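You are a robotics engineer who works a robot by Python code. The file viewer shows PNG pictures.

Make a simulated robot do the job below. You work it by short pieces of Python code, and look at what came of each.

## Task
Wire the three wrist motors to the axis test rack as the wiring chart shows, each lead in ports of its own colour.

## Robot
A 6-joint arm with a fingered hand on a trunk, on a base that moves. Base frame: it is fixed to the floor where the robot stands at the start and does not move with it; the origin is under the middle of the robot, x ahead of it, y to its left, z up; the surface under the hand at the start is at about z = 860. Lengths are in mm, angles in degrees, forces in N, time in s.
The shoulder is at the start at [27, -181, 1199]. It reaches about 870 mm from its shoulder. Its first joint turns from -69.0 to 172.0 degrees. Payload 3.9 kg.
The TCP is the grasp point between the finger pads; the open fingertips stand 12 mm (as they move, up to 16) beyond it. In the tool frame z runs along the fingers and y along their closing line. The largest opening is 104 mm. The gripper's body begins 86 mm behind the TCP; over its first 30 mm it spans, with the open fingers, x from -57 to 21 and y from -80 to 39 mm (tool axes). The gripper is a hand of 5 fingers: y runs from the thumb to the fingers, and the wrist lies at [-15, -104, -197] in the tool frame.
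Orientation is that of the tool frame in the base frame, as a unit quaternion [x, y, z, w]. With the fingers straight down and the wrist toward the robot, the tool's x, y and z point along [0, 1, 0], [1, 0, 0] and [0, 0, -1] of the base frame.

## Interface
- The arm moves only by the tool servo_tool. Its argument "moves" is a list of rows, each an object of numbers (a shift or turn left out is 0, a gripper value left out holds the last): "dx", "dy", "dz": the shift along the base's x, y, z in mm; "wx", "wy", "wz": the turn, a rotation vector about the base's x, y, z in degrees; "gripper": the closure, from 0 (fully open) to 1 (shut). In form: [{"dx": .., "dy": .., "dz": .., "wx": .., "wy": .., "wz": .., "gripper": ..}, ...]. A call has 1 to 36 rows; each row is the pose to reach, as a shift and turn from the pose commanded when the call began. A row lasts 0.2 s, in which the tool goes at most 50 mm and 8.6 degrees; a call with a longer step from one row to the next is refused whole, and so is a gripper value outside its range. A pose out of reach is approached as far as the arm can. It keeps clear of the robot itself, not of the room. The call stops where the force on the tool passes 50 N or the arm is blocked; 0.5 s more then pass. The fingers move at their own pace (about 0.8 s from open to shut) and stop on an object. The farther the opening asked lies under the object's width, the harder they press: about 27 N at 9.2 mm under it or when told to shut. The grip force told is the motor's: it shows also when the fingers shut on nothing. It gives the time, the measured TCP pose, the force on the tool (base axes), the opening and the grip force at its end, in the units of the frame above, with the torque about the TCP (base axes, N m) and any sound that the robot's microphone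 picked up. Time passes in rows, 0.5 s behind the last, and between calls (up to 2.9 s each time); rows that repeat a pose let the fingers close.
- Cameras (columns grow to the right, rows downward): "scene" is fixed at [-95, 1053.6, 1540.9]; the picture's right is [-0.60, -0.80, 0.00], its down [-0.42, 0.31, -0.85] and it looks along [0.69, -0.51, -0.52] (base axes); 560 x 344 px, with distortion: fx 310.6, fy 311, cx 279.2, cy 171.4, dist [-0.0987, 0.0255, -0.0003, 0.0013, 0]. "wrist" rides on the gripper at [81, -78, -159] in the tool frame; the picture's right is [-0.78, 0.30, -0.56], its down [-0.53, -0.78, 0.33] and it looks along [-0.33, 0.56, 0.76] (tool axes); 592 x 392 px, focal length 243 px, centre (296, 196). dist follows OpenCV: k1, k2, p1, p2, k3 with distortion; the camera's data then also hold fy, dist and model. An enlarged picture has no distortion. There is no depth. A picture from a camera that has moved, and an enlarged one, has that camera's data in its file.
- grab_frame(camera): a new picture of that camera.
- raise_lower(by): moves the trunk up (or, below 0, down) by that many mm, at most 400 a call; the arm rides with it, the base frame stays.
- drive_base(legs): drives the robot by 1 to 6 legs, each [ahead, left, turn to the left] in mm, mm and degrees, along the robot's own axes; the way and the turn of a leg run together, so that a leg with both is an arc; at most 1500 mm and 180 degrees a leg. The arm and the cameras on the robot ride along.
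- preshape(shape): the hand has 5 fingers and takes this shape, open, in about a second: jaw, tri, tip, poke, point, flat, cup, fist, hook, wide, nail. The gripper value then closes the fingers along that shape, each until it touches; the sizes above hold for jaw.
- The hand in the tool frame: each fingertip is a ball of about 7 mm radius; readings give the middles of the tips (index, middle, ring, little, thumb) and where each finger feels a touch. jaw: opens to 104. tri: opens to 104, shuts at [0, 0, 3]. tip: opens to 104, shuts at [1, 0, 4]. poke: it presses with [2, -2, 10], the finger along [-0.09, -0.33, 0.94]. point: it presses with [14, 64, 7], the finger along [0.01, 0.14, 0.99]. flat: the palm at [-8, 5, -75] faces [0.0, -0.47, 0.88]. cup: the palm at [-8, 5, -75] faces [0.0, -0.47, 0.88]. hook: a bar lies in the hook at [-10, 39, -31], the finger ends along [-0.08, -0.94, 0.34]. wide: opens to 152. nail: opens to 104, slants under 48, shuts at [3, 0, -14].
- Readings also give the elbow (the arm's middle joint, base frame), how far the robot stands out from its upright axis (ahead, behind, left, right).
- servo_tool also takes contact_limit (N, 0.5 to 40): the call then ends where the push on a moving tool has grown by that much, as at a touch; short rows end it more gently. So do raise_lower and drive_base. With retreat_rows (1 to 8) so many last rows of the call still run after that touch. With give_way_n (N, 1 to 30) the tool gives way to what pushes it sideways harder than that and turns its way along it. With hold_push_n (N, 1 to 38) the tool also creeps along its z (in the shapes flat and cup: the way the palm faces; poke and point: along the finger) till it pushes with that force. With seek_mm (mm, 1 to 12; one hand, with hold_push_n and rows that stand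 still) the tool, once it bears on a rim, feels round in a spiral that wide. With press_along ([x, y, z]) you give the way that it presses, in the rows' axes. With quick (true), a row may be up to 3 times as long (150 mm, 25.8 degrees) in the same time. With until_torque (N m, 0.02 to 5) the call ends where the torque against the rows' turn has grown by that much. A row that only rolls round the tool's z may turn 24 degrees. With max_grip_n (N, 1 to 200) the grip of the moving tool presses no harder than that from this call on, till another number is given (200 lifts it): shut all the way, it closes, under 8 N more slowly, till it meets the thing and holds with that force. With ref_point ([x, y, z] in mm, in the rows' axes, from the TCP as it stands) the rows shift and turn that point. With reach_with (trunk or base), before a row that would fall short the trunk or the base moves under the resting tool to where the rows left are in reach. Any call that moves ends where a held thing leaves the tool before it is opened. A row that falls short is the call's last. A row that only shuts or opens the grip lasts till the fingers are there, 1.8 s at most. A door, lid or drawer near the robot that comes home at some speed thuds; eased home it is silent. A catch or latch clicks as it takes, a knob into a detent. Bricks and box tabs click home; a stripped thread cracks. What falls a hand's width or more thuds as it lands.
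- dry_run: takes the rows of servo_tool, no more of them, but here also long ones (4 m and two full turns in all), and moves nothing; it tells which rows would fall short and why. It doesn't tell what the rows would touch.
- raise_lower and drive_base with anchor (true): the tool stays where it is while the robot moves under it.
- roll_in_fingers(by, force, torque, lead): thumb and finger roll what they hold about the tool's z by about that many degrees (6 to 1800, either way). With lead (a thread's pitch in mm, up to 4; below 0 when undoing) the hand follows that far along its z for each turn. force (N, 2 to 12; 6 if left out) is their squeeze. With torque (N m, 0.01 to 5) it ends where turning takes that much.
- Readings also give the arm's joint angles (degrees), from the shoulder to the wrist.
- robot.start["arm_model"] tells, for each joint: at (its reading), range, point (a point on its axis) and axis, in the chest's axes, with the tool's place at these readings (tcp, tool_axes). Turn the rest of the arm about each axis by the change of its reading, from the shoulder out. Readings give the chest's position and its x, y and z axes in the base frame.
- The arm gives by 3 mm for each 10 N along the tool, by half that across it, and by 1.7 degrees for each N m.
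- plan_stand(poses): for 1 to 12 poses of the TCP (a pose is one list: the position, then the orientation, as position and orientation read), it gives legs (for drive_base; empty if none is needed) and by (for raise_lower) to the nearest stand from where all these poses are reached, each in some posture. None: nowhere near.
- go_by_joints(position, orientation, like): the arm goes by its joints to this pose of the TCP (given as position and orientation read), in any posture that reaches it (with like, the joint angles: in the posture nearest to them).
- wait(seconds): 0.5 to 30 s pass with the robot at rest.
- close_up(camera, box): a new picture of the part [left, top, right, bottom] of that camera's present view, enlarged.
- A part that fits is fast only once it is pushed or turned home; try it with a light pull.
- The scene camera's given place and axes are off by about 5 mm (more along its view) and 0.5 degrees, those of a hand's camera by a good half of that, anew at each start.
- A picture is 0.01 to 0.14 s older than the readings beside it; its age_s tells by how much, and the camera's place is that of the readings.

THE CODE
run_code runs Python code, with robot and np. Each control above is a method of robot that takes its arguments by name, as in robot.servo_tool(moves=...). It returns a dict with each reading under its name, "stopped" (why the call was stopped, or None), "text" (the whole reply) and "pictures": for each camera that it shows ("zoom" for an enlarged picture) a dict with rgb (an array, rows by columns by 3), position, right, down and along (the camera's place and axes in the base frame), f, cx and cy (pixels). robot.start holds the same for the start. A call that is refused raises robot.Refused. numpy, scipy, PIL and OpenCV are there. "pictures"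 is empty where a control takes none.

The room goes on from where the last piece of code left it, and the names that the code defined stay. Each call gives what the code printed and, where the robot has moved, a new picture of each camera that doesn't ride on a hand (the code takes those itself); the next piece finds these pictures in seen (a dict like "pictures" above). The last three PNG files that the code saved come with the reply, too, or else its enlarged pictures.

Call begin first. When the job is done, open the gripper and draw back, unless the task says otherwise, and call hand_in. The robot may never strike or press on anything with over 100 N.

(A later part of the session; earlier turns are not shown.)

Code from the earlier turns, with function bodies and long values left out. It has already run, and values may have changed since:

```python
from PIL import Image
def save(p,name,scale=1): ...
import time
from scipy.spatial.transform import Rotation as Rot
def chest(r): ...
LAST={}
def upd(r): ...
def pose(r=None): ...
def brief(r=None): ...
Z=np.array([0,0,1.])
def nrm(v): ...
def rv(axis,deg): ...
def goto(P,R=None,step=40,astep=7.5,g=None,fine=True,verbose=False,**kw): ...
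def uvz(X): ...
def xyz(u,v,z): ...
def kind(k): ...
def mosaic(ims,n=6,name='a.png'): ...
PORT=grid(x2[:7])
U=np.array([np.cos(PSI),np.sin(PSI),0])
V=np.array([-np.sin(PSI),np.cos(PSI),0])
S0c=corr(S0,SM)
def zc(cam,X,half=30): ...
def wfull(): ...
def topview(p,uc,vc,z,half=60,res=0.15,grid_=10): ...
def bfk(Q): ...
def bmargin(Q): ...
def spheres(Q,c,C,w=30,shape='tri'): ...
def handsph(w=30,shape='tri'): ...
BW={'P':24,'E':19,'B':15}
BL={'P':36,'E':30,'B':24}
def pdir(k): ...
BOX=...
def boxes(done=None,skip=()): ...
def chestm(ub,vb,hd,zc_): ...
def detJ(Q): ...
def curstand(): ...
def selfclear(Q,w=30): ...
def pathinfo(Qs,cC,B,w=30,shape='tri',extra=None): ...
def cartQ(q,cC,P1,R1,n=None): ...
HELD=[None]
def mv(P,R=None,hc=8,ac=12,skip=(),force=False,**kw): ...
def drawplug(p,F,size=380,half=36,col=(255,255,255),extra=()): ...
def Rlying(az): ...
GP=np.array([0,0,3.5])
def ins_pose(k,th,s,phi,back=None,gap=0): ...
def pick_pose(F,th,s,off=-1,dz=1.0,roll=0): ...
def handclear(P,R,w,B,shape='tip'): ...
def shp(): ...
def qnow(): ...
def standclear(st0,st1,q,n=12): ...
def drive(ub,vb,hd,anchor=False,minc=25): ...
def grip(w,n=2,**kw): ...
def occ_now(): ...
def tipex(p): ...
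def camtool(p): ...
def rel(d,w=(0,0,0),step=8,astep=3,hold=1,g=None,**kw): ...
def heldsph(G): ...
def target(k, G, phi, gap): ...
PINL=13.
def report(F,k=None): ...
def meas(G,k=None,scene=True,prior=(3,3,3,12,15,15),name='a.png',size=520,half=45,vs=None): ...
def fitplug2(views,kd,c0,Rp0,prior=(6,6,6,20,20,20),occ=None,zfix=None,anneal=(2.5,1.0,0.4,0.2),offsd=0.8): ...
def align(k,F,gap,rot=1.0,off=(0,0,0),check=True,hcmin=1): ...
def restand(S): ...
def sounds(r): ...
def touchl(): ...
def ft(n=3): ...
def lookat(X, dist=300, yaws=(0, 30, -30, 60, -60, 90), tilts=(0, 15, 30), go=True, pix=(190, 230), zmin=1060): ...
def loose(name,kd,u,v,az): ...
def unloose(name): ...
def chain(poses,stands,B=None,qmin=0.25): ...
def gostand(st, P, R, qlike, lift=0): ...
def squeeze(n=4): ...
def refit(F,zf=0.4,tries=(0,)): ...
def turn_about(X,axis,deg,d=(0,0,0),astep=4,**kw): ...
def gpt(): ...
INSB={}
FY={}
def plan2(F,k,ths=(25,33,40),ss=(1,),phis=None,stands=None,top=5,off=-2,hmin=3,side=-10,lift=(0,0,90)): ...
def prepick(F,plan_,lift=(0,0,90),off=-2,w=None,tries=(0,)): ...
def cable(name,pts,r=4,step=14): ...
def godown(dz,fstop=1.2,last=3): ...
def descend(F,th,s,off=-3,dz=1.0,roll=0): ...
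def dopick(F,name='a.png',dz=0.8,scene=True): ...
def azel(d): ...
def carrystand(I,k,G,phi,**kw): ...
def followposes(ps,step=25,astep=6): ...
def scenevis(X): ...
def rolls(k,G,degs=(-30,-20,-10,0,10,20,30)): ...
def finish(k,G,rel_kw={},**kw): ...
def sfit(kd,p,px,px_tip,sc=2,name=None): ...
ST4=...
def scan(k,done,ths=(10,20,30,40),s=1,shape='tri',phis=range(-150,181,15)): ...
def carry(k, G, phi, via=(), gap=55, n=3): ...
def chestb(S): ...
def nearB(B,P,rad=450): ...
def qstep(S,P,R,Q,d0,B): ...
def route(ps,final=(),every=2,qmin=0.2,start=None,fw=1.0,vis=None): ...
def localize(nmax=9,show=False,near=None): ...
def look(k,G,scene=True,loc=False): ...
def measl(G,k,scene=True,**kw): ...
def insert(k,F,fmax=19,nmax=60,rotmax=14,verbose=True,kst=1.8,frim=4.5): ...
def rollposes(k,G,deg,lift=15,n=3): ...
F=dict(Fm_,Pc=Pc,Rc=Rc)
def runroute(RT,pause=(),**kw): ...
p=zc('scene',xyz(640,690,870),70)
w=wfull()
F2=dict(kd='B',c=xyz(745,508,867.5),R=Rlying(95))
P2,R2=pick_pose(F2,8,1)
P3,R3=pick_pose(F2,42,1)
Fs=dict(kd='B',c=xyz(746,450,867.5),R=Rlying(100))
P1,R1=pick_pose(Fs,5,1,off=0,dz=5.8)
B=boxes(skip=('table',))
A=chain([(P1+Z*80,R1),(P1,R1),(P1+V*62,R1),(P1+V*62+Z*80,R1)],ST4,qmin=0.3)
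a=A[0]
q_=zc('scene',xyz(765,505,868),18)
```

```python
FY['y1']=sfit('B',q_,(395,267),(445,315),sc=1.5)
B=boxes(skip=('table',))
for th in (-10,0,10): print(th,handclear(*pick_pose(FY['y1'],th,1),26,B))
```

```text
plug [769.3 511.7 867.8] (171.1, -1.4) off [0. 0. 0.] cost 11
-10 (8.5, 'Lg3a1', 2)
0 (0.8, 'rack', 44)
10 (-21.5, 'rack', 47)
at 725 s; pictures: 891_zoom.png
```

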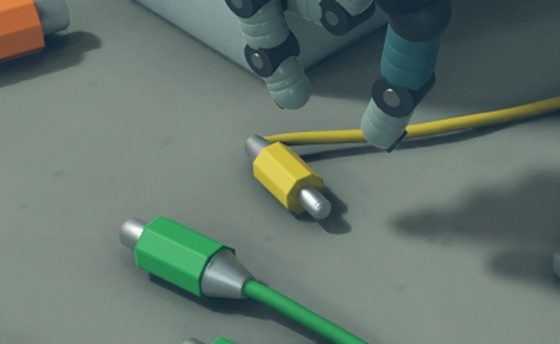

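```python
Fa=dict(FY['y1'],R=Rlying(160));P1,R1=pick_pose(Fa,-12,1,off=0)
F2=dict(kd='B',c=xyz(760,480,867.5),R=Rlying(92));P2,R2=pick_pose(F2,-12,1,off=0)
print(handclear(P1,R1,26,B),handclear(P1+Z*70,R1,26,B),handclear(P2,R2,26,B))
A=chain([(P1+Z*70,R1),(P1,R1),(P1+Z*6,R1),(P2+Z*6,R2),(P2,R2),(P2+Z*70,R2)],ST4,qmin=0.25)
A.sort(key=lambda a:-min(a['qual'],0.9)+np.abs(a['qs'][0]-qnow()).max()/300+np.linalg.norm((np.array(a['st'])-curstand())*[1,1,4,1])/2000)
for a in A[:4]: print(a['st'],round(a['qual'],2),a['qs'][0].round(),a['qs'][-1].round(),a['det'])
PA=plan2(F2,'B3',ths=(33,40),phis=(30,60,90),stands=ST4,lift=(-25,0,100),side=-5)
```

```text
(9.4, 'Lg3a1', 2) (30.5, 'rack', 43) (25.3, 'rack', 4)
(120, 725, 30, 1340) 1.01 [  5.  56.  87.  75. -59. -52.] [  1.  42.  96.  13. -70.  32.] -1.0
(60, 725, 30, 1340) 1.02 [ 26.  46.  65.  67. -69. -65.] [ 16.  37.  80.  11. -67.  21.] -1.0
(120, 800, 30, 1340) 1.02 [  0.  65.  78.  91. -55. -64.] [-11.  59.  94.  25. -58.  40.] -1.0
(60, 800, 30, 1270) 1.02 [ 25.  59.  66.  80. -73. -66.] [  9.  57.  87.  30. -67.  26.] -1.0
s 1 th 33 (10.9, 'rack', 4) 39
s 1 th 40 (10.8, 'rack', 4) 27
0 0.55 (1, 33, 30, (13.4, 'E3')) (120, 650, 15, 1340) [ 16.  31.  93.  49. -63.  25.] [ 16.  31.  93.  49. -63.  25.] [ 30.  44.  61.  28. -71. 105.] 0.54 1.16 True
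1 0.34 (1, 40, 30, (14.6, 'rack')) (120, 650, 15, 1340) [ 15.  34.  91.  59. -59.  23.] [ 15.  34.  91.  59. -59.  23.] [ 22.  45.  68.  28. -65. 114.] 0.40 1.08 True
2 0.31 (1, 40, 60, (14.5, 'E3')) (120, 650, 15, 1340) [ 15.  34.  91.  59. -59.  23.] [ 15.  34.  91.  59. -59.  23.] [ 35.  50.  46.  63. -67.  99.] 0.40 0.69 True
3 0.25 (1, 33, 60, (12.9, 'E3')) (60, 575, 30, 1340) [  9.  41.  91.  48. -53.  39.] [  9.  41.  91.  48. -53.  39.] [ 23.  61.  45.  75. -65. 102.] 0.42 0.34 True
at 725 s; pictures: none, as the robot has not moved
```

```python
a=A[0];grip(26);gostand(a['st'],P1+Z*70,R1,a['qs'][0]);mv(P1+Z*22,R1,hc=1,skip=('table',));upd(robot.wait(seconds=0.5))
F=refit(FY['y1']);F['R']=Rlying(azel(F['R'][:,0])[0]-10);P,R=descend(F,-12,1,off=0);squeeze();rel(Z*6,hold=1)
mv(P2+Z*6,R2,force=True,step=12,astep=5);godown(5.5,fstop=1.5);grip(26,3);rel(Z*22,hold=2)
F=refit(dict(F2),tries=(0,15));mosaic(F['ims']+[topview(F['vs'][0],*uvz(F['c'])[:2],862,50,0.25)])
```

```text
Traceback (most recent call last):
  File "code112", line 2, in <module>
    a=A[0];grip(26);gostand(a['st'],P1+Z*70,R1,a['qs'][0]);mv(P1+Z*22,R1,hc=1,skip=('table',));upd(robot.wait(seconds=0.5))
                    ~~~~~~~^^^^^^^^^^^^^^^^^^^^^^^^^^^^^^^
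  File "code48", line 5, in gostand
    drive(*st[:3]);dz=max(0,curstand()[3]-st[3])
    ~~~~~^^^^^^^^^
  File "code25", line 13, in drive
    if min(m)<minc: raise RuntimeError('drive clearance %s'%m)
                    ^^^^^^^^^^^^^^^^^^^^^^^^^^^^^^^^^^^^^^^^^^
RuntimeError: drive clearance [np.float64(31.62023162841797), np.float64(4.548642158508301)]
at 726 s; pictures: scene
```

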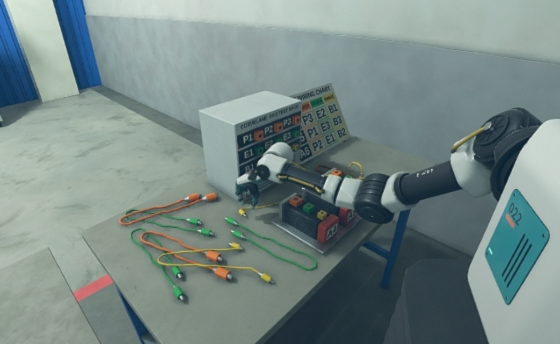

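```python
def park(st):
    s0=curstand();z=max(s0[3],st[3]);P,R=pose();cC=chest(LAST)
    ok=lambda q:min(standclear((*s0[:3],z),(*st[:3],z),q)+standclear((*s0[:3],z),(s0[0],s0[1],st[2],z),q,5)+standclear((st[0],st[1],s0[2],z),(*st[:3],z),q,5)+standclear((*s0[:3],z),(st[0],st[1],s0[2],z),q)+standclear((s0[0],s0[1],st[2],z),(*st[:3],z),q))>38
    if ok(qnow()):return
    for du,dz in ((0,80),(-50,80),(-50,150),(-100,150),(-100,220),(-160,220),(0,220),(-160,300),(-220,300),(-60,330)):
        for dv in (0,-80,80):
            T=P+xyz(du,dv,dz);Q=cartQ(qnow(),cC,T,R)
            if Q is None or bmargin(Q[-1])<5 or selfclear(Q[-1:])[0]<25 or detJ(Q)[1].min()<0.06: continue
            I=pathinfo(Q,cC,boxes(),LAST['grip_width'],shp(),HELD[0])
            if I['hand'][1:].min()<min(15,I['hand'][0]-2) or I['arm'].min()<min(15,I['arm'][0]-2) or not ok(Q[-1]): continue
            goto(T,R);return
    raise RuntimeError('no park pose')
_gs=gostand
def gostand(st,P,R,qlike,lift=0):
    s0=curstand()
    if np.hypot(st[0]-s0[0],st[1]-s0[1])>12 or abs(st[2]-s0[2])>2: park(st)
    _gs(st,P,R,qlike,lift)
gostand(a['st'],P1+Z*70,R1,a['qs'][0]);mv(P1+Z*22,R1,hc=1,skip=('table',));upd(robot.wait(seconds=0.5))
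F=refit(FY['y1']);F['R']=Rlying(azel(F['R'][:,0])[0]-10);P,R=descend(F,-12,1,off=0);squeeze();rel(Z*6,hold=1)
mv(P2+Z*6,R2,force=True,step=12,astep=5);godown(5.5,fstop=1.5);grip(26,3);rel(Z*22,hold=2)
F=refit(dict(F2),tries=(0,15));mosaic(F['ims']+[topview(F['vs'][0],*uvz(F['c'])[:2],862,50,0.25)])
```

```text
stand [ 121.1  724.1   30.2 1341.2]
path n 17 bad 0 hand 30 arm 48 self 43 sv 0.24 uvz [769. 512. 942.] [ 859.  663. 1006.] q [  6.  55.  86.  75. -60. -52.]
refit [768.2 508.5 868. ] (170.9, -0.4) d [ 0.6  3.3  0.2  3.1  0.4 -0.2] cost 24
  down: z 873.8 (aim 871.9) left 0.0 F [ 0.   0.2 -0.3] 
  grip w 10.6 gf 12.2 F [-0.9, -0.7, 1.1] [1.0, 11.9, 3.7] [2.9, -13.6, 3.1] ['touch: [[0.6, 7.6, 3.9], -, -, -, [4.4, -10.2, 3.6]]']
refit [762.2 502.7 867.7] (133.0, 1.8) d [21.1 -8.7  0.2 11.3  0.7 26. ] cost 111
at 754 s; pictures: scene, a.png
```

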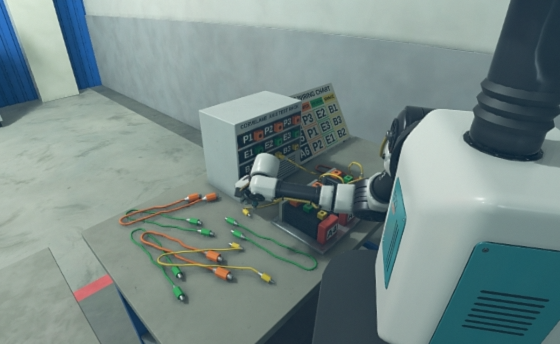

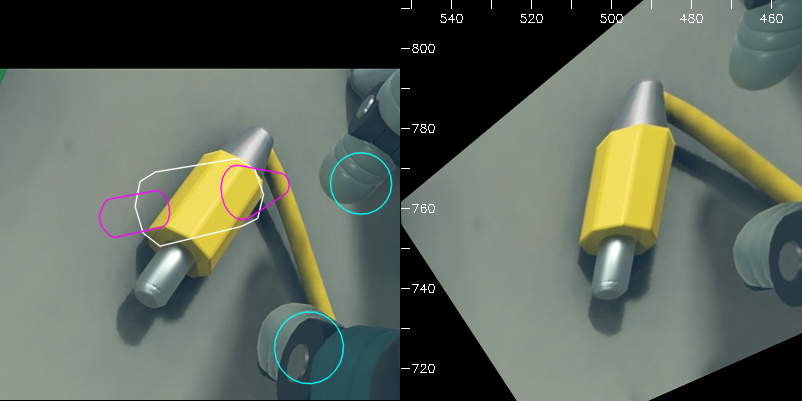

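```python
F=refit(dict(F2,c=xyz(764,496,868),R=Rlying(170)))
Fa=dict(F,R=Rlying(158));P1,R1=pick_pose(Fa,-12,1,off=0);print(handclear(P1,R1,26,B))
F2=dict(kd='B',c=xyz(760,490,867.5),R=Rlying(92));P2,R2=pick_pose(F2,-12,1,off=0);P3,R3=pick_pose(F2,42,1,off=0)
A=chain([(P1+Z*22,R1),(P1,R1),(P2,R2),(P3,R3),(P3+xyz(-25,0,100),R3)],[tuple(curstand())]+ST4,qmin=0.15)
for a in A[:6]+[x for x in A if x['st']==tuple(curstand())]: print(np.array(a['st']),round(a['qual'],2),a['qs'][0].round(),a['qs'][-1].round(),a['det'])
```

```text
refit [760.7 500.  868. ] (170.5, -0.8) d [ 3.9 -3.4  0.   2.   0.8  0.5] cost 12
(19.1, 'Lg3a0', 2)
[  60  725   30 1340] 0.37 [ 24.  44.  60.  68. -64. -68.] [ -2.  64.  77. 101. -37.  11.] -1.0
[  60  800   30 1270] 0.37 [ 21.  58.  63.  81. -68. -69.] [-14.  85.  68. 141. -38. -11.] -1.0
[ 120  800   15 1270] 0.37 [ 31.  39.  72.  63. -79. -67.] [ 13.  59.  83.  92. -55.  14.] -1.0
[  60  725    0 1200] 0.37 [ 66.   7.  41.  36. -83. -76.] [ 54.  19.  68.  53. -81.  13.] -1.0
[  60  650   30 1340] 0.36 [ 25.  36.  66.  57. -65. -60.] [  2.  55.  86.  77. -39.  28.] -1.0
[   0  650   30 1270] 0.36 [ 44.  35.  51.  53. -72. -66.] [ 20.  53.  77.  75. -53.  26.] -1.0
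at 754 s; pictures: 918_zoom.png
```

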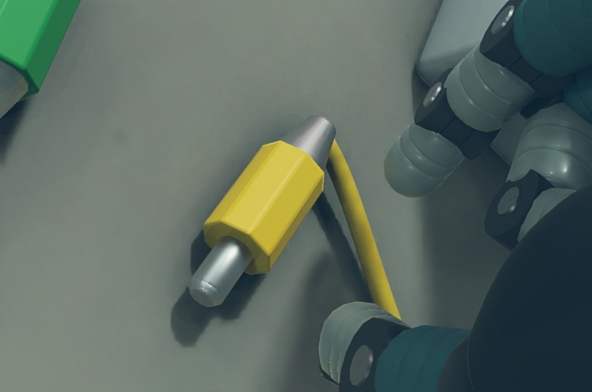

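```python
rel(Z*50,hold=0);restand(np.array([60,650,30,1340.]))
mv(P1+Z*70,R1,hc=5);mv(P1+Z*22,R1,hc=1,skip=('table',));upd(robot.wait(seconds=0.5))
F=refit(F);F['R']=Rlying(azel(F['R'][:,0])[0]-10);P,R=descend(F,-12,1,off=-0.5,dz=0.3);squeeze();rel(Z*5,hold=1)
mv(P2+Z*5,R2,force=True,step=12,astep=5);godown(5,fstop=1.2,last=4);brief()
def slant(deg,G,force=2,scene=False):
    upd(robot.servo_tool(moves=[{'gripper':1}]*4,max_grip_n=force));upd(robot.wait(seconds=1))
    P,R=pose();yh=nrm(R[:,1]*[1,1,0]);dpl=R@G['Rt'][:,0];sg=1 if (rv(yh,5)@R[:,2])@dpl>R[:,2]@dpl else -1;X=gpt()+R[:,2]*1.0
    n=int(np.ceil(deg/14))
    for i in range(n):
        turn_about(X,yh,sg*deg/n,astep=3);f=LAST['mean force'][2]
        if f>3: rel(Z*0.7,hold=1);X=X+Z*0.7
    print('  slanted F',LAST['mean force'],'gf',LAST['grasp_force'])
    G=meas(dict(G,Rt=pose()[1].T@R@G['Rt']),None,name=None,size=400,scene=scene);print(uvz(G['c']),azel(G['R'][:,0]));return G
G=meas(F,None,name=None,size=400,scene=False);ims=G['ims'];G=slant(53,G);mosaic(ims+G['ims'])
```

```text
stand [  62.6  650.6   30.1 1341.2]
stop: None | pos [665.1, 611.2, 945.2] F [0.2, 1.0, 0.0] T [-0.03, -0.01, -0.01] w 26.6 gf 0.0 q [23.2, 26.0, 0.0, 78.3, 0.3, -72.0, 20.0]
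refit [757.3 498.9 867.9] (170.8, 0.3) d [ 3.2  1.6 -0.2  1.9 -0.3  0.3] cost 41
  down: z 872.3 (aim 871.2) left 0.0 F [-0.1 -0.2  0.7] 
  grip w 7.9 gf 27.0 F [-0.6, 0.0, 2.7] [0.9, 12.0, 3.8] [-0.1, -12.2, 1.7] ['touch: [[0.6, 9.1, 5.4], -, -, -, [1.0, -8.5, 3.5]]']
stop: None | pos [660.1, 619.7, 873.3] F [0.8, 0.2, 1.1] T [0.01, -0.04, -0.01] w 9.7 gf 12.0 q [22.0, 21.6, 0.0, 67.7, -4.7, -60.3, 22.0]
in hand c [ 1.9 -0.5  5.1] theta -11.1 side -3.7 | sd [0.9 0.7 1.1 3.1 1.  0.7] cost 11
  slanted F [-0.21, -0.54, 3.36] gf 2.4
in hand c [ 1.5 -1.   5.3] theta 33.6 side -4.0 | sd [0.2 0.6 1.1 8.8 1.9 1.2] cost 6
[756.6 494.6 867.9] (96.6, 7.8)
at 789 s; pictures: scene, a.png
```

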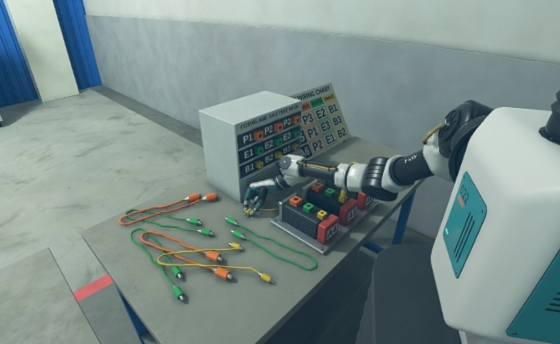

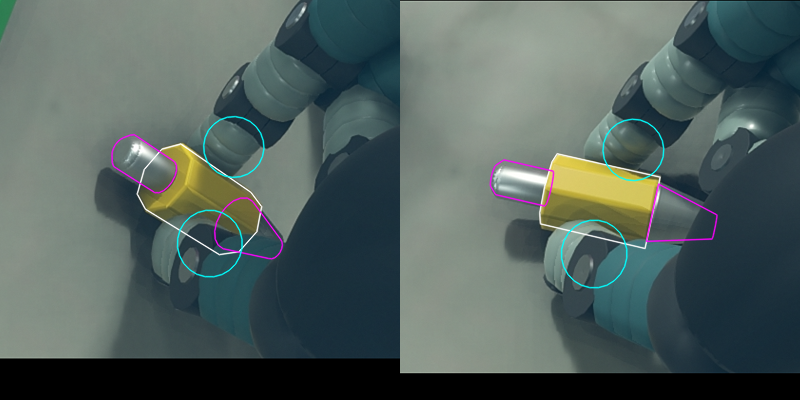

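```python
upd(robot.servo_tool(moves=[{'gripper':1}]*4,max_grip_n=200));squeeze(2);rel(Z*20,hold=0);rel(xyz(-25,0,80),step=15,hold=1)
G=meas(G,None,name='a.png',size=400,scene=scenevis(gpt()))
def visat(X,st,q,w=15):
    c,C=chestm(*st);o=S0c['position'];pts=o+np.linspace(0,0.97,120)[:,None]*(X-o);Y=(pts-c)@C
    for lo,hi in (([-120,-125,-300],[115,125,60]),([-80,-90,60],[130,90,420])):
        if ((Y>np.array(lo)-12)&(Y<np.array(hi)+12)).all(1).any(): return False
    Xs,rad=spheres(q[None],c,C);p_,R_,_,_,_=bfk(q[None]);P=c+C@p_[0];R=C@R_[0];H=handsph(w,shp());H=H[H[:,2]<-30];Xs=np.vstack([Xs[0],P+H[:,:3]@R.T]);rad=np.r_[rad-4,H[:,3]]
    return bool((np.linalg.norm(pts[:,None]-Xs[None],axis=2)-rad).min()>0)
def routes(k,G,phis,via,gap=45,n=2,**kw):
    out={}
    for phi in phis:
        hc=handclear(*target(k,G,phi,-13),LAST['grip_width']+4,boxes(skip=(k,)),shp())
        if hc[0]<3: print('phi',phi,hc);continue
        ps=carry(k,G,phi,via=via,n=n,gap=gap);RT=route(ps,[target(k,G,phi,-16)],vis=1,**kw)
        if RT: print('   home',hc,'seen',visat(PORT[k]-pdir(k)*15,RT['st'],RT['q']));out[phi]=RT
    return out
RTS=routes('B3',G,(45,70,90),[(715,400,1040),(700,250,1045)])
```

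```text
grip w 9.6 gf 12.1 F [0.0, 0.9, 1.1] [0.6, 11.0, 4.2] [0.1, -12.9, 2.7] ['touch: [[0.3, 6.6, 3.9], -, -, -, [0.0, -9.0, 4.1]]']
in hand c [0.8 0.8 4.9] theta 37.0 side -3.4 | sd [0.1 0.4 0.7 2.8 0.9 0.9] cost 13
carry phi 45 turn 102 hand (35.8, 'f6', 31)
route 1.54 path 0.70 final 1.26 [(0, [80.0, 650.0, 15.0, 1340.0]), (2, [80.0, 575.0, 15.0, 1340.0])] [ 40.  37.  53.  31. -73. 111.]
   home (18.5, 'E3', 10) seen True
carry phi 70 turn 111 hand (27.3, 'f6', 29)
route 1.51 path 0.70 final 1.23 [(0, [80.0, 650.0, 15.0, 1340.0]), (4, [80.0, 500.0, 15.0, 1340.0])] [ 39.  38.  53.  55. -74. 114.]
   home (18.4, 'E3', 10) seen True
carry phi 90 turn 121 hand (16.3, 'f6', 28)
route 1.51 path 0.70 final 1.18 [(0, [80.0, 650.0, 15.0, 1340.0]), (4, [125.0, 500.0, 15.0, 1340.0])] [ 28.  46.  56.  86. -72. 113.]
   home (18.6, 'rack', 8) seen True
at 795 s; pictures: scene, a.png
```

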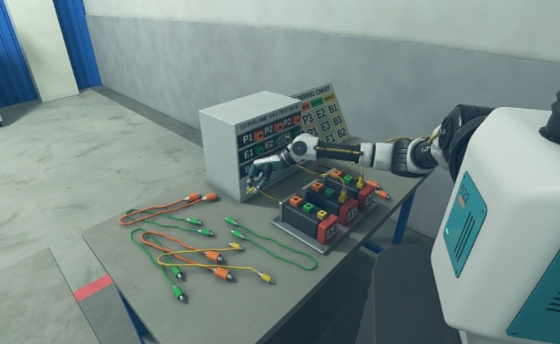

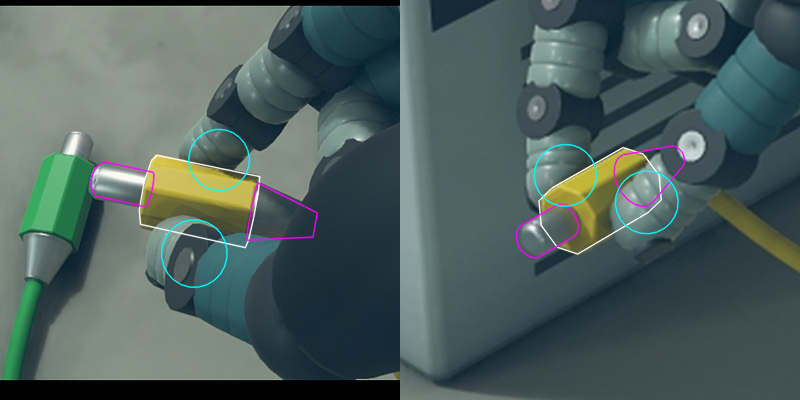

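```python
def measw(G,k,scene=True,loc=True,name=None,size=420,prior=(2.5,2,2,12,12,12)):
    vs=look(k,G,scene,loc)[0];import io,contextlib
    fitplug2.__defaults__=fitplug2.__defaults__[:-1]+(1.3,)
    with contextlib.redirect_stdout(io.StringIO()): F=meas(G,k,vs=vs,name=name,size=size,prior=prior)
    F['c']=F['c']+F['off'];F['Pc']=F['Pc']+F['off'];report(F,k);print('    off',uvz(F['off']));return F
def lineup(k,G,name='a.png',scene=True):
    G=measw(G,k,scene,loc=False,prior=(3,3,3,12,18,18));align(k,G,18);G=measw(G,k,scene,loc=False);align(k,G,6);G=measw(G,k,scene,name=name);return G
runroute(RTS[70]);G=lineup('B3',G,scene=scenevis(gpt()))
p=zc('scene',xyz(720,250,950),45);save(p,'b.png',1.6)
```

```text
stand [  80.1  650.8   15.1 1341. ]
stop: None | pos [636.1, 614.5, 972.9] F [-0.4, -0.6, -0.1] T [0.0, -0.01, 0.0] w 9.2 gf 12.3 q [25.0, 28.9, 0.0, 79.0, 57.6, -61.7, 17.3]
follow: hand 41 arm 66 self 61 sv 0.18 mg 52
stand [  79.7  501.7   15.1 1341.7]
stop: None | pos [644.7, 373.2, 1047.1] F [-0.2, -0.2, 0.4] T [-0.01, 0.03, -0.03] w 8.2 gf 11.6 q [9.6, 50.1, 0.0, 100.2, 61.1, -66.6, 116.2]
follow: hand 27 arm 74 self 151 sv 0.27 mg 44
in hand c [0.3 0.8 5.7] theta 34.3 side -4.9 | sd [0.1 0.5 0.7 4.7 0.9 0.7] cost 31
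  tip-port uvz [-47.3   1.   -1.5] axis [100.  -4.   5.] tilt 3.4
    off [ 0.   1.1 -1.7]
  align turn 3.4 shift [29.5 -2.   2.9] | home: hand (17.1, 'E3', 10) arm 66 mg 20 sv 0.13
in hand c [0.8 0.5 5.5] theta 33.4 side -3.4 | sd [0.1 0.3 0.7 3.9 0.8 0.6] cost 27
  tip-port uvz [-17.5   0.3   0.6] axis [100.  -2.  -2.] tilt 1.9
    off [ 0.5  0.9 -1. ]
  align turn 1.9 shift [11.5 -1.  -1.2] | home: hand (18.1, 'E3', 10) arm 66 mg 19 sv 0.12
  loc ['E3', 'A4P'] tcp shift [-1.4  0.6  0. ] sd [0.6 0.4 0.9] rms 0.01
in hand c [1.  0.3 5.2] theta 33.4 side -3.4 | sd [0.1 0.4 0.7 4.1 0.8 0.6] cost 23
  tip-port uvz [-6.5 -1.5 -0.9] axis [100.  -0.  -0.] tilt 0.1
    off [ 0.3  0.5 -0.5]
at 811 s; pictures: scene, a.png, b.png
```

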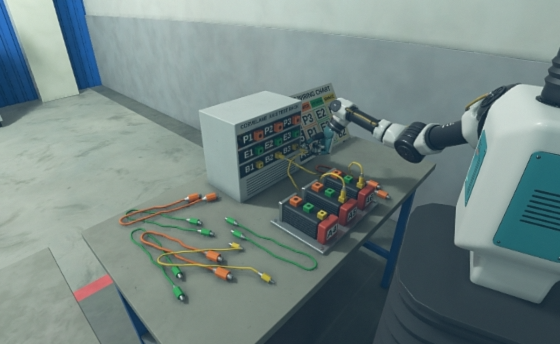

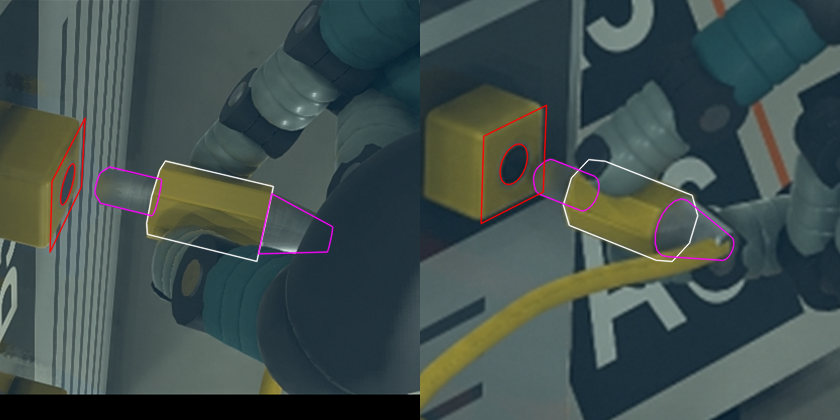

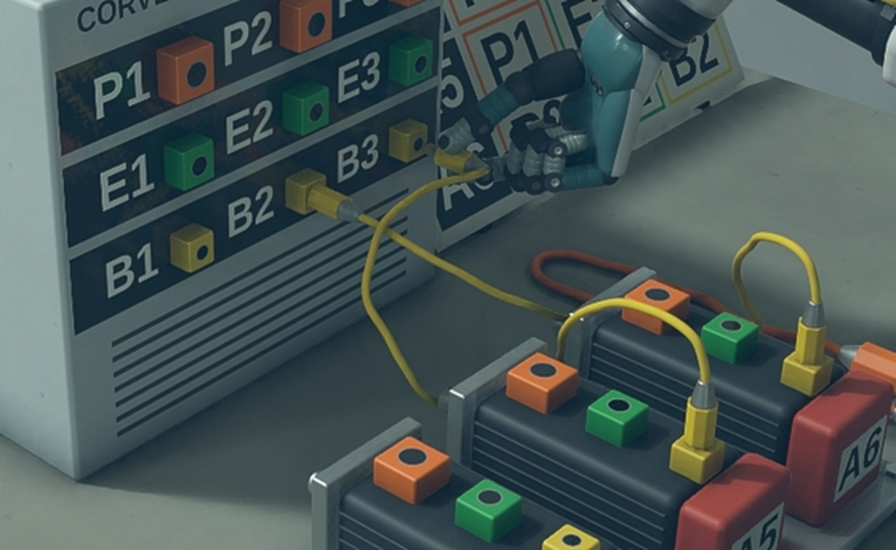

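```python
def tiperr(k,F):
    tip=F['c']+F['R'][:,0]*(BL[F['kd']]/2+PINL);e=tip-PORT[k];d=pdir(k);return -e@d,e-d*(e@d)
def insert(k,F,fmax=19,nmax=60,rotmax=12,verbose=True,kst=1.8,frim=4.0,scene=True):
    d=pdir(k);kd=kind(k);F0,T0=ft(4)
    for it in range(3):
        align(k,F,3.5,check=False,rot=1.0 if it==0 else 0.6);F=measw(F,k,scene,name='b.png');gap,e=tiperr(k,F)
        if np.linalg.norm(e)<0.9: break
    INSB[k]=F;rel(-e+d*(gap-2),hold=2);depth=-2.
    vd=PORT[k]-F['vs'][0]['position'];e1=nrm(vd-d*(vd@d));e2=np.cross(d,e1)
    spots=[-1.6*e1,1.6*e1,1.6*e2,-1.6*e2,-3*e1,3*e1];lats=np.zeros(3);T00=np.array(LAST['fingertips'])
    Fm=np.array(LAST.get('mean force',LAST['force']))-F0;M=np.zeros(3);wsum=np.zeros(3);p0=pose()[0];snap=False;hi=0;inhole=False;H=PORT[k]+d*3;log=[]
    for i in range(nmax):
        fa=-Fm@d;lat=Fm+d*fa;ln=np.linalg.norm(lat);P,R=pose();de=depth-max(fa,0)/kst;inhole=inhole or de>3.6
        if not inhole and fa>frim:
            if not spots: print('  hole not found');break
            if ln>0.7: hint=nrm(lat);spots.sort(key=lambda s_:np.linalg.norm(s_)*0.5-s_@hint)
            sp=spots.pop(0);print('  rim at depth %.1f, F %s; try %s'%(de,uvz(Fm),uvz(sp)));rel(-d*(depth+3),step=2.5,hold=0);rel(sp-lats,hold=2);lats=sp.copy();depth=-3;Fm=np.array(LAST['mean force'])-F0;continue
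        s=1.5 if fa<1.5 else (1.1 if fa<fmax-3 else (0.4 if fa<fmax else -0.4))
        if ln>2: s=min(s,0.4)
        if ln>1 and not inhole: s=min(s,0.6)
        mvl=lat*0.4*(ln>0.5);mvl*=min(1,1.2/(np.linalg.norm(mvl)+1e-9));lats+=mvl
        Ml=M-d*(M@d);mn=np.linalg.norm(Ml);w=Ml/(mn+1e-9)*min(2.0,max(0,mn-20)*0.04)*(fa>2.5)*inhole
        if np.linalg.norm(wsum+w)>rotmax: w*=0
        Rr=Rot.from_rotvec(np.radians(w)).as_matrix();dp=H+Rr@(P-H)-P+d*s+mvl
        if np.linalg.norm(w)>0 and handclear(P+dp+d*6,Rr@R,LAST['grip_width']+3,boxes(skip=(k,)+tuple(n for n in BOX if n[0]=='C')),shp())[0]<2: w*=0;dp=d*s+mvl
        wsum+=w;r=rel(dp,w,step=3,astep=3,hold=2);depth+=s;snd=sounds(r);Ts=[r['wrist_torque']];Fs=[r['mean force']]
        if not snd and -(np.array(Fs[0])-F0)@d>2.5:
            r=upd(robot.wait(seconds=0.5));Ts.append(r['wrist_torque']);Fs.append(r.get('mean force',r['force']));snd=sounds(r)
        Fm=np.mean(Fs,0)-F0;M=np.mean(Ts,0)*1000-T0-np.cross(H-pose()[0],Fm);fa=-Fm@d;T=np.array(r['fingertips'])
        log.append('  %4.1f in %.1f F %s M %s rot %s gf %.0f th %.0f %s %s'%(depth,depth-fa/kst,uvz(Fm),uvz(M).round(),uvz(wsum).round(),r['grasp_force'],T[4,0],r['stopped'] or '',snd or ''))
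        if snd: snap=any('snap' in x or 'click' in x for x in snd);break
        if r['stopped']: break
        if abs((T[4,0]-T[0,0])-(T00[4,0]-T00[0,0]))>(4.5 if not inhole else 9): print('  fingers slipping');break
        hi+=(fa>fmax-3)
        if hi>=5: break
        if depth-fa/kst>16: print('  went too far');break
    print('\n'.join(log[-2:] if snap else log));print('  snap' if snap else '  NO SNAP','after',len(log),'steps; moved %s F %s'%(uvz(pose()[0]-p0),uvz(Fm)));return snap
finish('B3',G)
```

```text
loc ['A4P'] tcp shift [-0.6 -0.9 -1.1] sd [1.1 1.4 1.4] rms 0.01
in hand c [0.6 0.5 5.5] theta 33.6 side -4.0 | sd [0.1 0.4 0.7 4.1 0.9 0.7] cost 25
  tip-port uvz [-2.5 -0.9  0.6] axis [100.   1.   1.] tilt 0.6
    off [ 0.2  0.9 -1.3]
  loc ['A4P'] tcp shift [-0.9 -0.4 -0.3] sd [1.1 1.2 1.3] rms 0.00
in hand c [0.6 0.4 5.4] theta 33.7 side -4.0 | sd [0.1 0.4 0.7 4.1 0.8 0.7] cost 25
  tip-port uvz [-4.1  0.5  0.7] axis [100.   1.   1.] tilt 0.6
    off [ 0.1  0.8 -1.2]
  17.6 in 10.2 F [-13.3   0.2   0.1] M [-22. -23.  -4.] rot [ 0.  2. -5.] gf 27 th 0  
  18.7 in 12.4 F [-11.3  -0.3  -0.5] M [ -7. -54. -38.] rot [ 0.  2. -5.] gf 28 th 0  ['heard: snap']
  snap after 17 steps; moved [15.   1.   0.2] F [-11.3  -0.3  -0.5]
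  pull: cmd 8.0 moved [-2.6  1.   0.3] F [ 4.  -1.3 -1.7]
  released; F [ 0.4 -0.  -0.4]
at 843 s; pictures: scene, b.png, a.png
```

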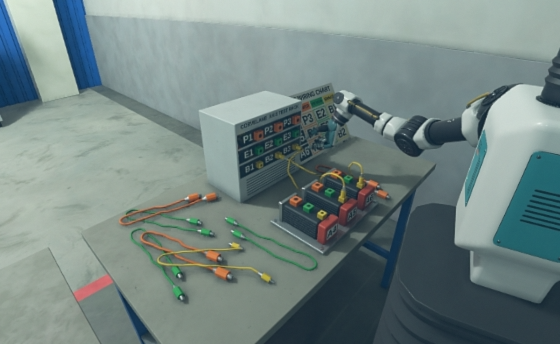

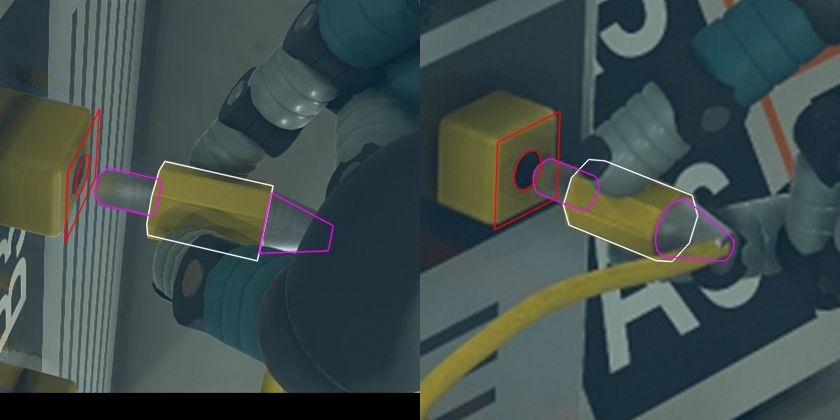

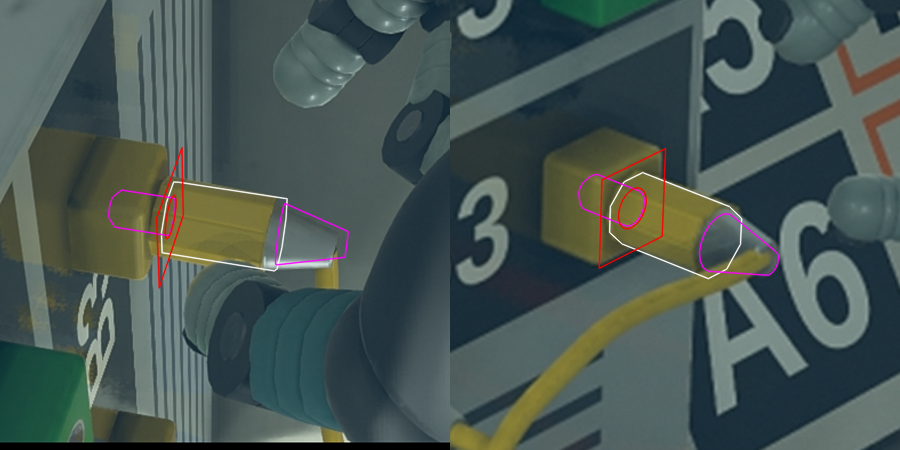

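```python
cable('B3',[(770,177,986),(755,230,982),(735,290,955),(710,330,900)],r=2)
unloose('yl');loose('o2a','P',674,705,-165);loose('o2b','P',603,727,-165)
P,R=pose();mv(P-U*40+Z*110,R)
for s_ in (-1,):
    for th in (35,45,52): print(th,[(phi,handclear(*ins_pose('B1',th,s_,phi),22,boxes(skip=('B1',)))[:2]) for phi in (-90,-60,-30,0,30,60)])
t=time.time();PA=plan2(FY['yl'],'B1',ths=(45,52),ss=(-1,),phis=(-60,-30,0,30),stands=ST4,side=-5,top=8);print(time.time()-t)
```

```text
35 [(-90, (4.7, 'rack')), (-60, (4.7, 'rack')), (-30, (4.7, 'rack')), (0, (-4.1, 'E1')), (30, (-8.4, 'E1')), (60, (-14.2, 'f5'))]
45 [(-90, (16.1, 'rack')), (-60, (16.1, 'rack')), (-30, (16.1, 'rack')), (0, (6.8, 'E1')), (30, (-6.3, 'CA5B_6')), (60, (-25.9, 'm5'))]
52 [(-90, (19.0, 'rack')), (-60, (19.0, 'rack')), (-30, (19.0, 'rack')), (0, (3.9, 'CA5B_6')), (30, (-8.8, 'A5P')), (60, (-37.3, 'm5'))]
s -1 th 45 (4.9, 'Lg3b0', 9) 55
s -1 th 52 (5.1, 'Lg3b0', 8) 42
0 1.32 (-1, 45, -30, (11.0, 'rack')) (0, 725, 30, 1340) [  5.  47.  95.  80. -52. -99.] [  5.  47.  95.  80. -52. -99.] [  35.   49.   51.   53.  -61. -117.] 0.97 1.13 True
1 1.21 (-1, 45, -60, (11.0, 'rack')) (60, 650, 30, 1340) [  1.  35. 109.  60. -55. -86.] [  1.  35. 109.  60. -55. -86.] [  21.   33.   79.    7.  -74. -100.] 0.96 1.44 True
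2 1.15 (-1, 45, 0, (3.1, 'E1')) (120, 800, 15, 1340) [  -2.   44.  110.   80.  -57. -101.] [  -2.   44.  110.   80.  -57. -101.] [  35.   51.   48.   91.  -71. -129.] 0.97 0.91 True
3 0.91 (-1, 52, -30, (15.0, 'rack')) (0, 725, 30, 1340) [   0.   48.   97.   83.  -43. -105.] [   0.   48.   97.   83.  -43. -105.] [  26.   51.   58.   60.  -54. -119.] 0.62 1.29 True
4 0.82 (-1, 52, 0, (3.9, 'CA5B_6')) (60, 725, 15, 1270) [ 14.  28. 110.  65. -68. -97.] [ 14.  28. 110.  65. -68. -97.] [  38.   46.   62.   83.  -66. -118.] 0.62 0.89 True
5 0.82 (-1, 52, -60, (15.0, 'rack')) (120, 650, 30, 1340) [-14.  35. 122.  52. -44. -84.] [-14.  35. 122.  52. -44. -84.] [  1.  41.  99.  12. -71. -92.] 0.62 1.06 True
7.405285835266113
at 844 s; pictures: scene
```

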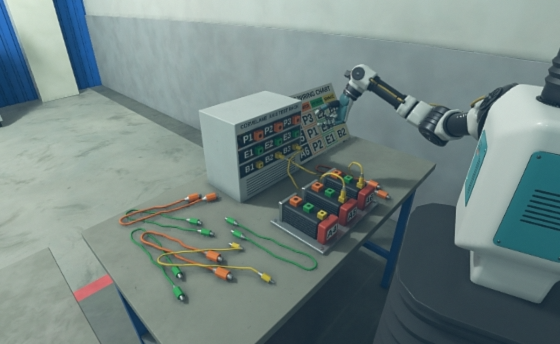

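```python
F=prepick(FY['yl'],PA[0],w=25);mosaic([F['ims'][0],topview(F['vs'][0],*uvz(F['c'])[:2],863,50,0.25)]);save(wfull(),'b.png',1.6)
```

```text
stand [   1.8  723.1   29.6 1341. ]
path n 50 bad 0 hand 61 arm 120 self 141 sv 0.07 uvz [627. 523. 961.] [ 682.  632. 1201.] q [  6.  45.  95.  78. -53. -98.]
refit [656.3 627.4 868.2] (19.4, -2.0) d [-5.1 -4.9  0.4 -0.1  2.   2. ] cost 26
at 861 s; pictures: scene, a.png, b.png
```

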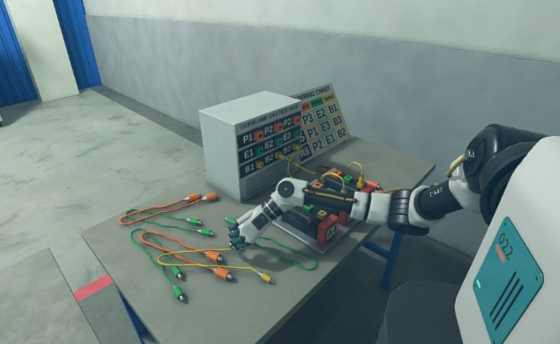

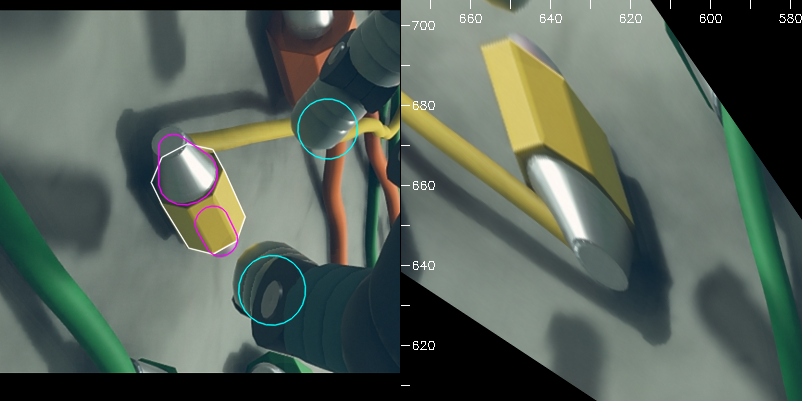

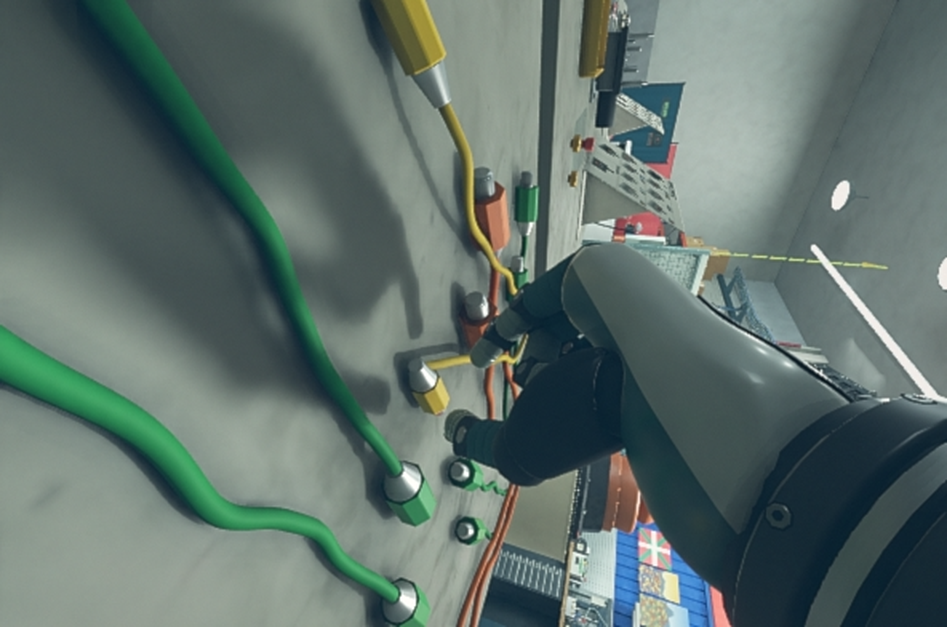

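```python
def refit2(F,sv,tries=(0,)):
    kd=F['kd'];p=zc('wrist',F['c']+Z*6,{'B':50,'E':55,'P':62}[kd]);az,el=azel(F['R'][:,0]);o=[occ_now(),None];z0=F.get('z0',860)
    F2=min([fitplug2([p,sv],kd,F['c'],Rlying(az+da)@rv([0,1,0],-el),occ=o,zfix=(z0+0.3+BW[kd]/2,1.0),prior=(6,6,4,10,4,15),offsd=1.5) for da in tries],key=lambda f:f['cost'])
    Pc,Rc=camtool(p);F2.update(Pc=Pc+F2['off'],Rc=Rc,vs=[p],z0=z0);F2['ims']=[drawplug(p,F2,400,45,extra=tipex(p))];F2['c']=F2['c']+F2['off']
    print('refit2',uvz(F2['c']),azel(F2['R'][:,0]),'off',uvz(F2['off']),'cost %.0f'%F2['cost'])
    for k_ in('plan','lift','offp'):
        if k_ in F:F2[k_]=F[k_]
    return F2
F=refit2(dict(F,c=FY['yl']['c']),FY['yl']['vs'][0]);F['offp']=-1.5
G=dopick(F,scene=False,dz=0.5)
```

```text
refit2 [661.1 632.5 866. ] (18.0, -1.4) off [ 0.9  2.2 -0.4] cost 70
  down: z 872.7 (aim 870.5) left 2.0 F [-0.5  0.3  1.9] 
  grip w 5.9 gf 27.4 F [0.0, 1.1, 3.0] [1.1, 10.6, 5.1] [-2.3, -13.4, 3.0] ['touch: [[0.6, 7.7, 4.8], -, -, -, [0.5, -8.1, 2.9]]']
in hand c [ 1.2 -0.   4.1] theta 29.2 side 8.2 | sd [1.6 0.8 0.3 2.7 0.7 0.9] cost 17
  plug axis lies 1.1 beyond the tips, centre -0.7 ahead
stop: None | pos [537.9, 737.0, 961.1] F [0.1, -0.6, -0.6] T [0.01, -0.01, 0.02] w 5.8 gf 27.0 q [6.7, 46.1, 0.0, 94.0, 79.5, -53.3, -99.7]
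at 870 s; pictures: scene, a.png
```

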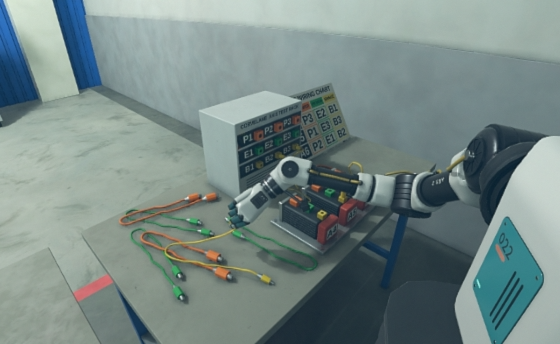

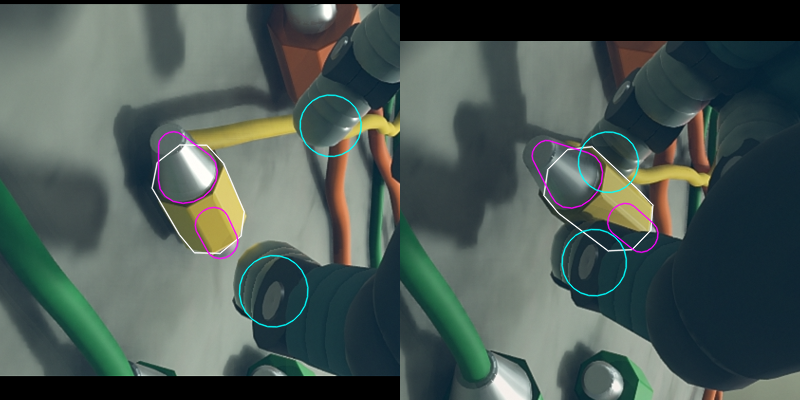

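```python
Bn=boxes(skip=('table',));P0,R0_=pose()
for c_,az in (((735,500),-35),((740,505),-10),((745,490),-50),((720,510),-20)):
    F2=dict(kd='B',c=xyz(*c_,867.5),R=Rlying(az));P2,R2=pick_pose(F2,36,-1,off=0);P3,R3=pick_pose(F2,52,-1,off=0)
    print(c_,az,handclear(P2,R2,14,Bn),handclear(P3,R3,14,Bn),handclear(P3,R3,14,boxes()))
    RT=route([(P2+Z*80,R2),(P2,R2),(P3,R3),(P3+Z*80,R3)],every=4)
```

```text
(735, 500) -35 (12.9, 'Lg3a0', 4) (8.1, 'Lg3a0', 4) (0.4, 'table', 0)
route 1.51 path 0.41 final 1.63 [] [  6.  35.  83.   8. -34. -34.]
(740, 505) -10 (-14.3, 'm4', 48) (-24.4, 'm4', 48) (-24.4, 'm4', 48)
route dies at 2
(745, 490) -50 (17.9, 'Lg3a0', 4) (5.5, 'Lg3a0', 5) (0.4, 'table', 0)
route 1.76 path 0.66 final 1.40 [] [ 13.  29.  75. -12. -41. -17.]
(720, 510) -20 (12.4, 'm4', 48) (9.6, 'm4', 46) (0.4, 'table', 0)
route dies at 2
at 870 s; pictures: none, as the robot has not moved
```

```python
F2=dict(kd='B',c=xyz(742,482,867.5),R=Rlying(-50));P2,R2=pick_pose(F2,36,-1,off=0);P3,R3=pick_pose(F2,52,-1,off=0);print(handclear(P2,R2,14,Bn),handclear(P3,R3,14,Bn))
followposes([(P2+Z*80,R2),(P2+Z*12,R2)]);G=meas(G,None,name=None,size=400,scene=False);ims=G['ims']
upd(robot.servo_tool(moves=[{'gripper':1}]*3,max_grip_n=3));godown(12,fstop=1.2,last=7);brief()
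G=slant(17,G,force=2);mosaic(ims+G['ims']);p=zc('scene',xyz(660,620,900),60);save(p,'b.png',1.6)
```

```text
(23.6, 'Lg3a0', 5) (9.5, 'Lg3a0', 5)
follow: hand 11 arm 38 self 66 sv 0.28 mg 43
in hand c [1.5 0.5 2.6] theta 28.9 side -13.4 | sd [1.8 0.9 1.  5.3 1.3 1.8] cost 33
stop: None | pos [643.9, 608.0, 872.8] F [-0.1, -1.3, 3.0] T [-0.01, -0.05, -0.02] w 5.5 gf 2.9 q [18.0, 29.9, 0.0, 63.2, 9.2, -37.1, -25.5]
  slanted F [0.06, 0.09, 1.28] gf 2.2
in hand c [0.8 1.7 2.5] theta 57.6 side -8.2 | sd [1.6 1.7 0.3 3.8 1.2 4.1] cost 57
[743.3 484.2 868. ] (-58.5, -4.7)
at 890 s; pictures: scene, a.png, b.png
```

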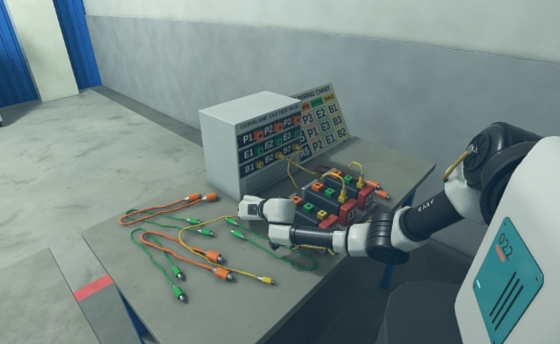

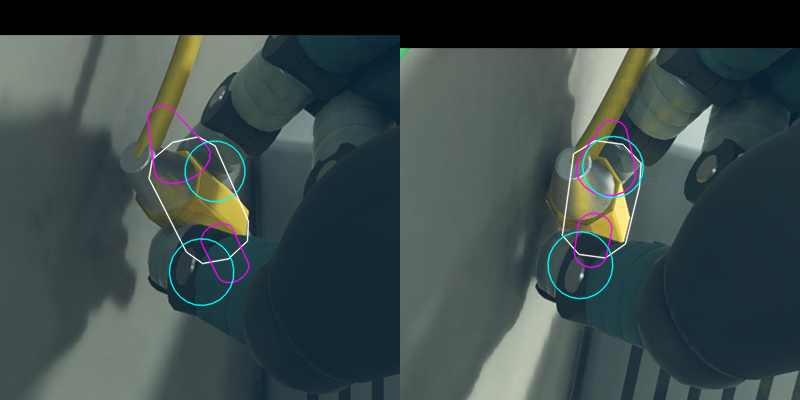

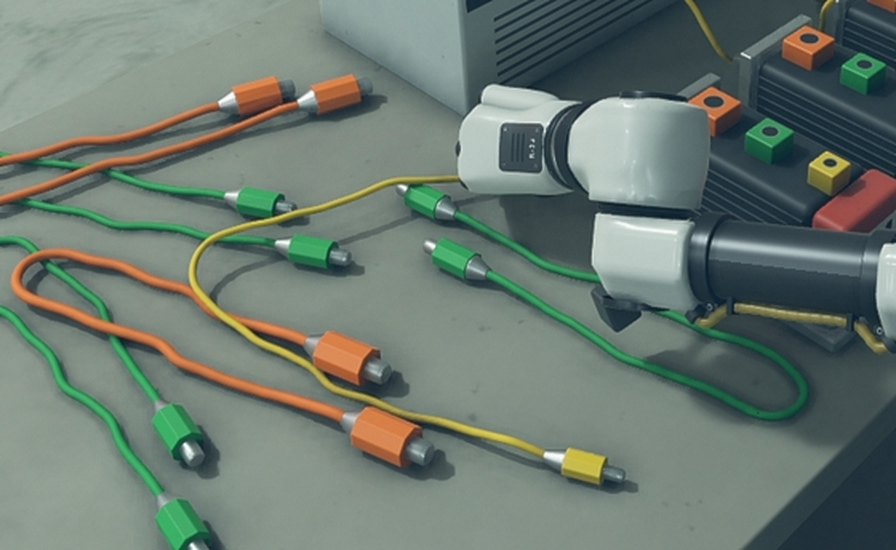

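```python
upd(robot.servo_tool(moves=[{'gripper':1}]*4,max_grip_n=200));squeeze(2);rel(Z*20,hold=0);rel(Z*70,step=15,hold=1)
def nominal(G,th,s,c=None):
    t=np.radians(th);d=np.array([s*np.cos(t),0,np.sin(t)]);y=np.array([0,1.,0]);return dict(G,Rt=np.c_[d,y,np.cross(d,y)],ct=GP+d*1.5 if c is None else c)
G=nominal(G,46,-1);HELD[0]=heldsph(G)
RTS=routes('B1',G,(-30,-12,0),[(725,430,990)],gap=50)
```

```text
grip w 3.0 gf 18.6 F [-0.1, -1.3, 0.4] [5.5, -13.9, -4.9] [-4.6, 6.2, -3.7] ['touch: [[2.6, 3.4, -23.2], -, -, -, [-3.1, -5.3, -24.3]]']
carry phi -30 turn 57 hand (30.5, 'CA5B_3', 48)
route 1.67 path 0.70 final 1.42 [(2, [20.0, 650.0, 30.0, 1340.0])] [  25.   45.   70.   46.  -62. -102.]
   home (17.7, 'rack', 31) seen False
carry phi -12 turn 51 hand (0.8, 'CA5B_3', 48)
route 1.67 path 0.70 final 1.43 [(2, [20.0, 650.0, 30.0, 1340.0])] [  24.   51.   65.   72.  -56. -107.]
   home (10.2, 'E1', 32) seen False
carry phi 0 turn 51 hand (-18.4, 'CA5B_3', 48)
route 1.65 path 0.70 final 1.25 [(2, [80.0, 650.0, 15.0, 1340.0])] [  32.   36.   67.   72.  -64. -110.]
   home (8.3, 'E1', 32) seen False
at 898 s; pictures: scene
```

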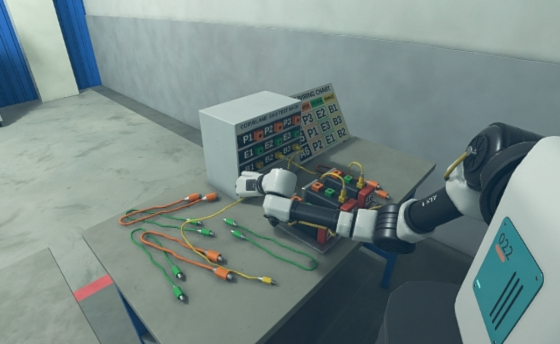

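```python
brief();print(LAST['fingertips'],touchl());P,R=pose()
p=zc('wrist',P-R[:,2]*10,70);save(p,'a.png',1.6)
```

```text
stop: None | pos [644.7, 607.5, 961.4] F [-0.2, 0.1, 0.7] T [0.01, 0.02, 0.02] w 1.2 gf 19.3 q [12.7, 30.1, 0.0, 77.7, -12.3, -42.2, -16.7]
[[5.4, -12.9, -3.3], [-8.1, -1.7, -59.8], [-24.8, -4.4, -65.8], [-37.9, -4.6, -71.5], [-5.8, 5.6, -2.8]] ['touch: [[2.9, 2.6, -23.6], [-9.0, 10.8, -29.6], -, -, [-2.1, -4.9, -21.4]]']
at 898 s; pictures: a.png
```

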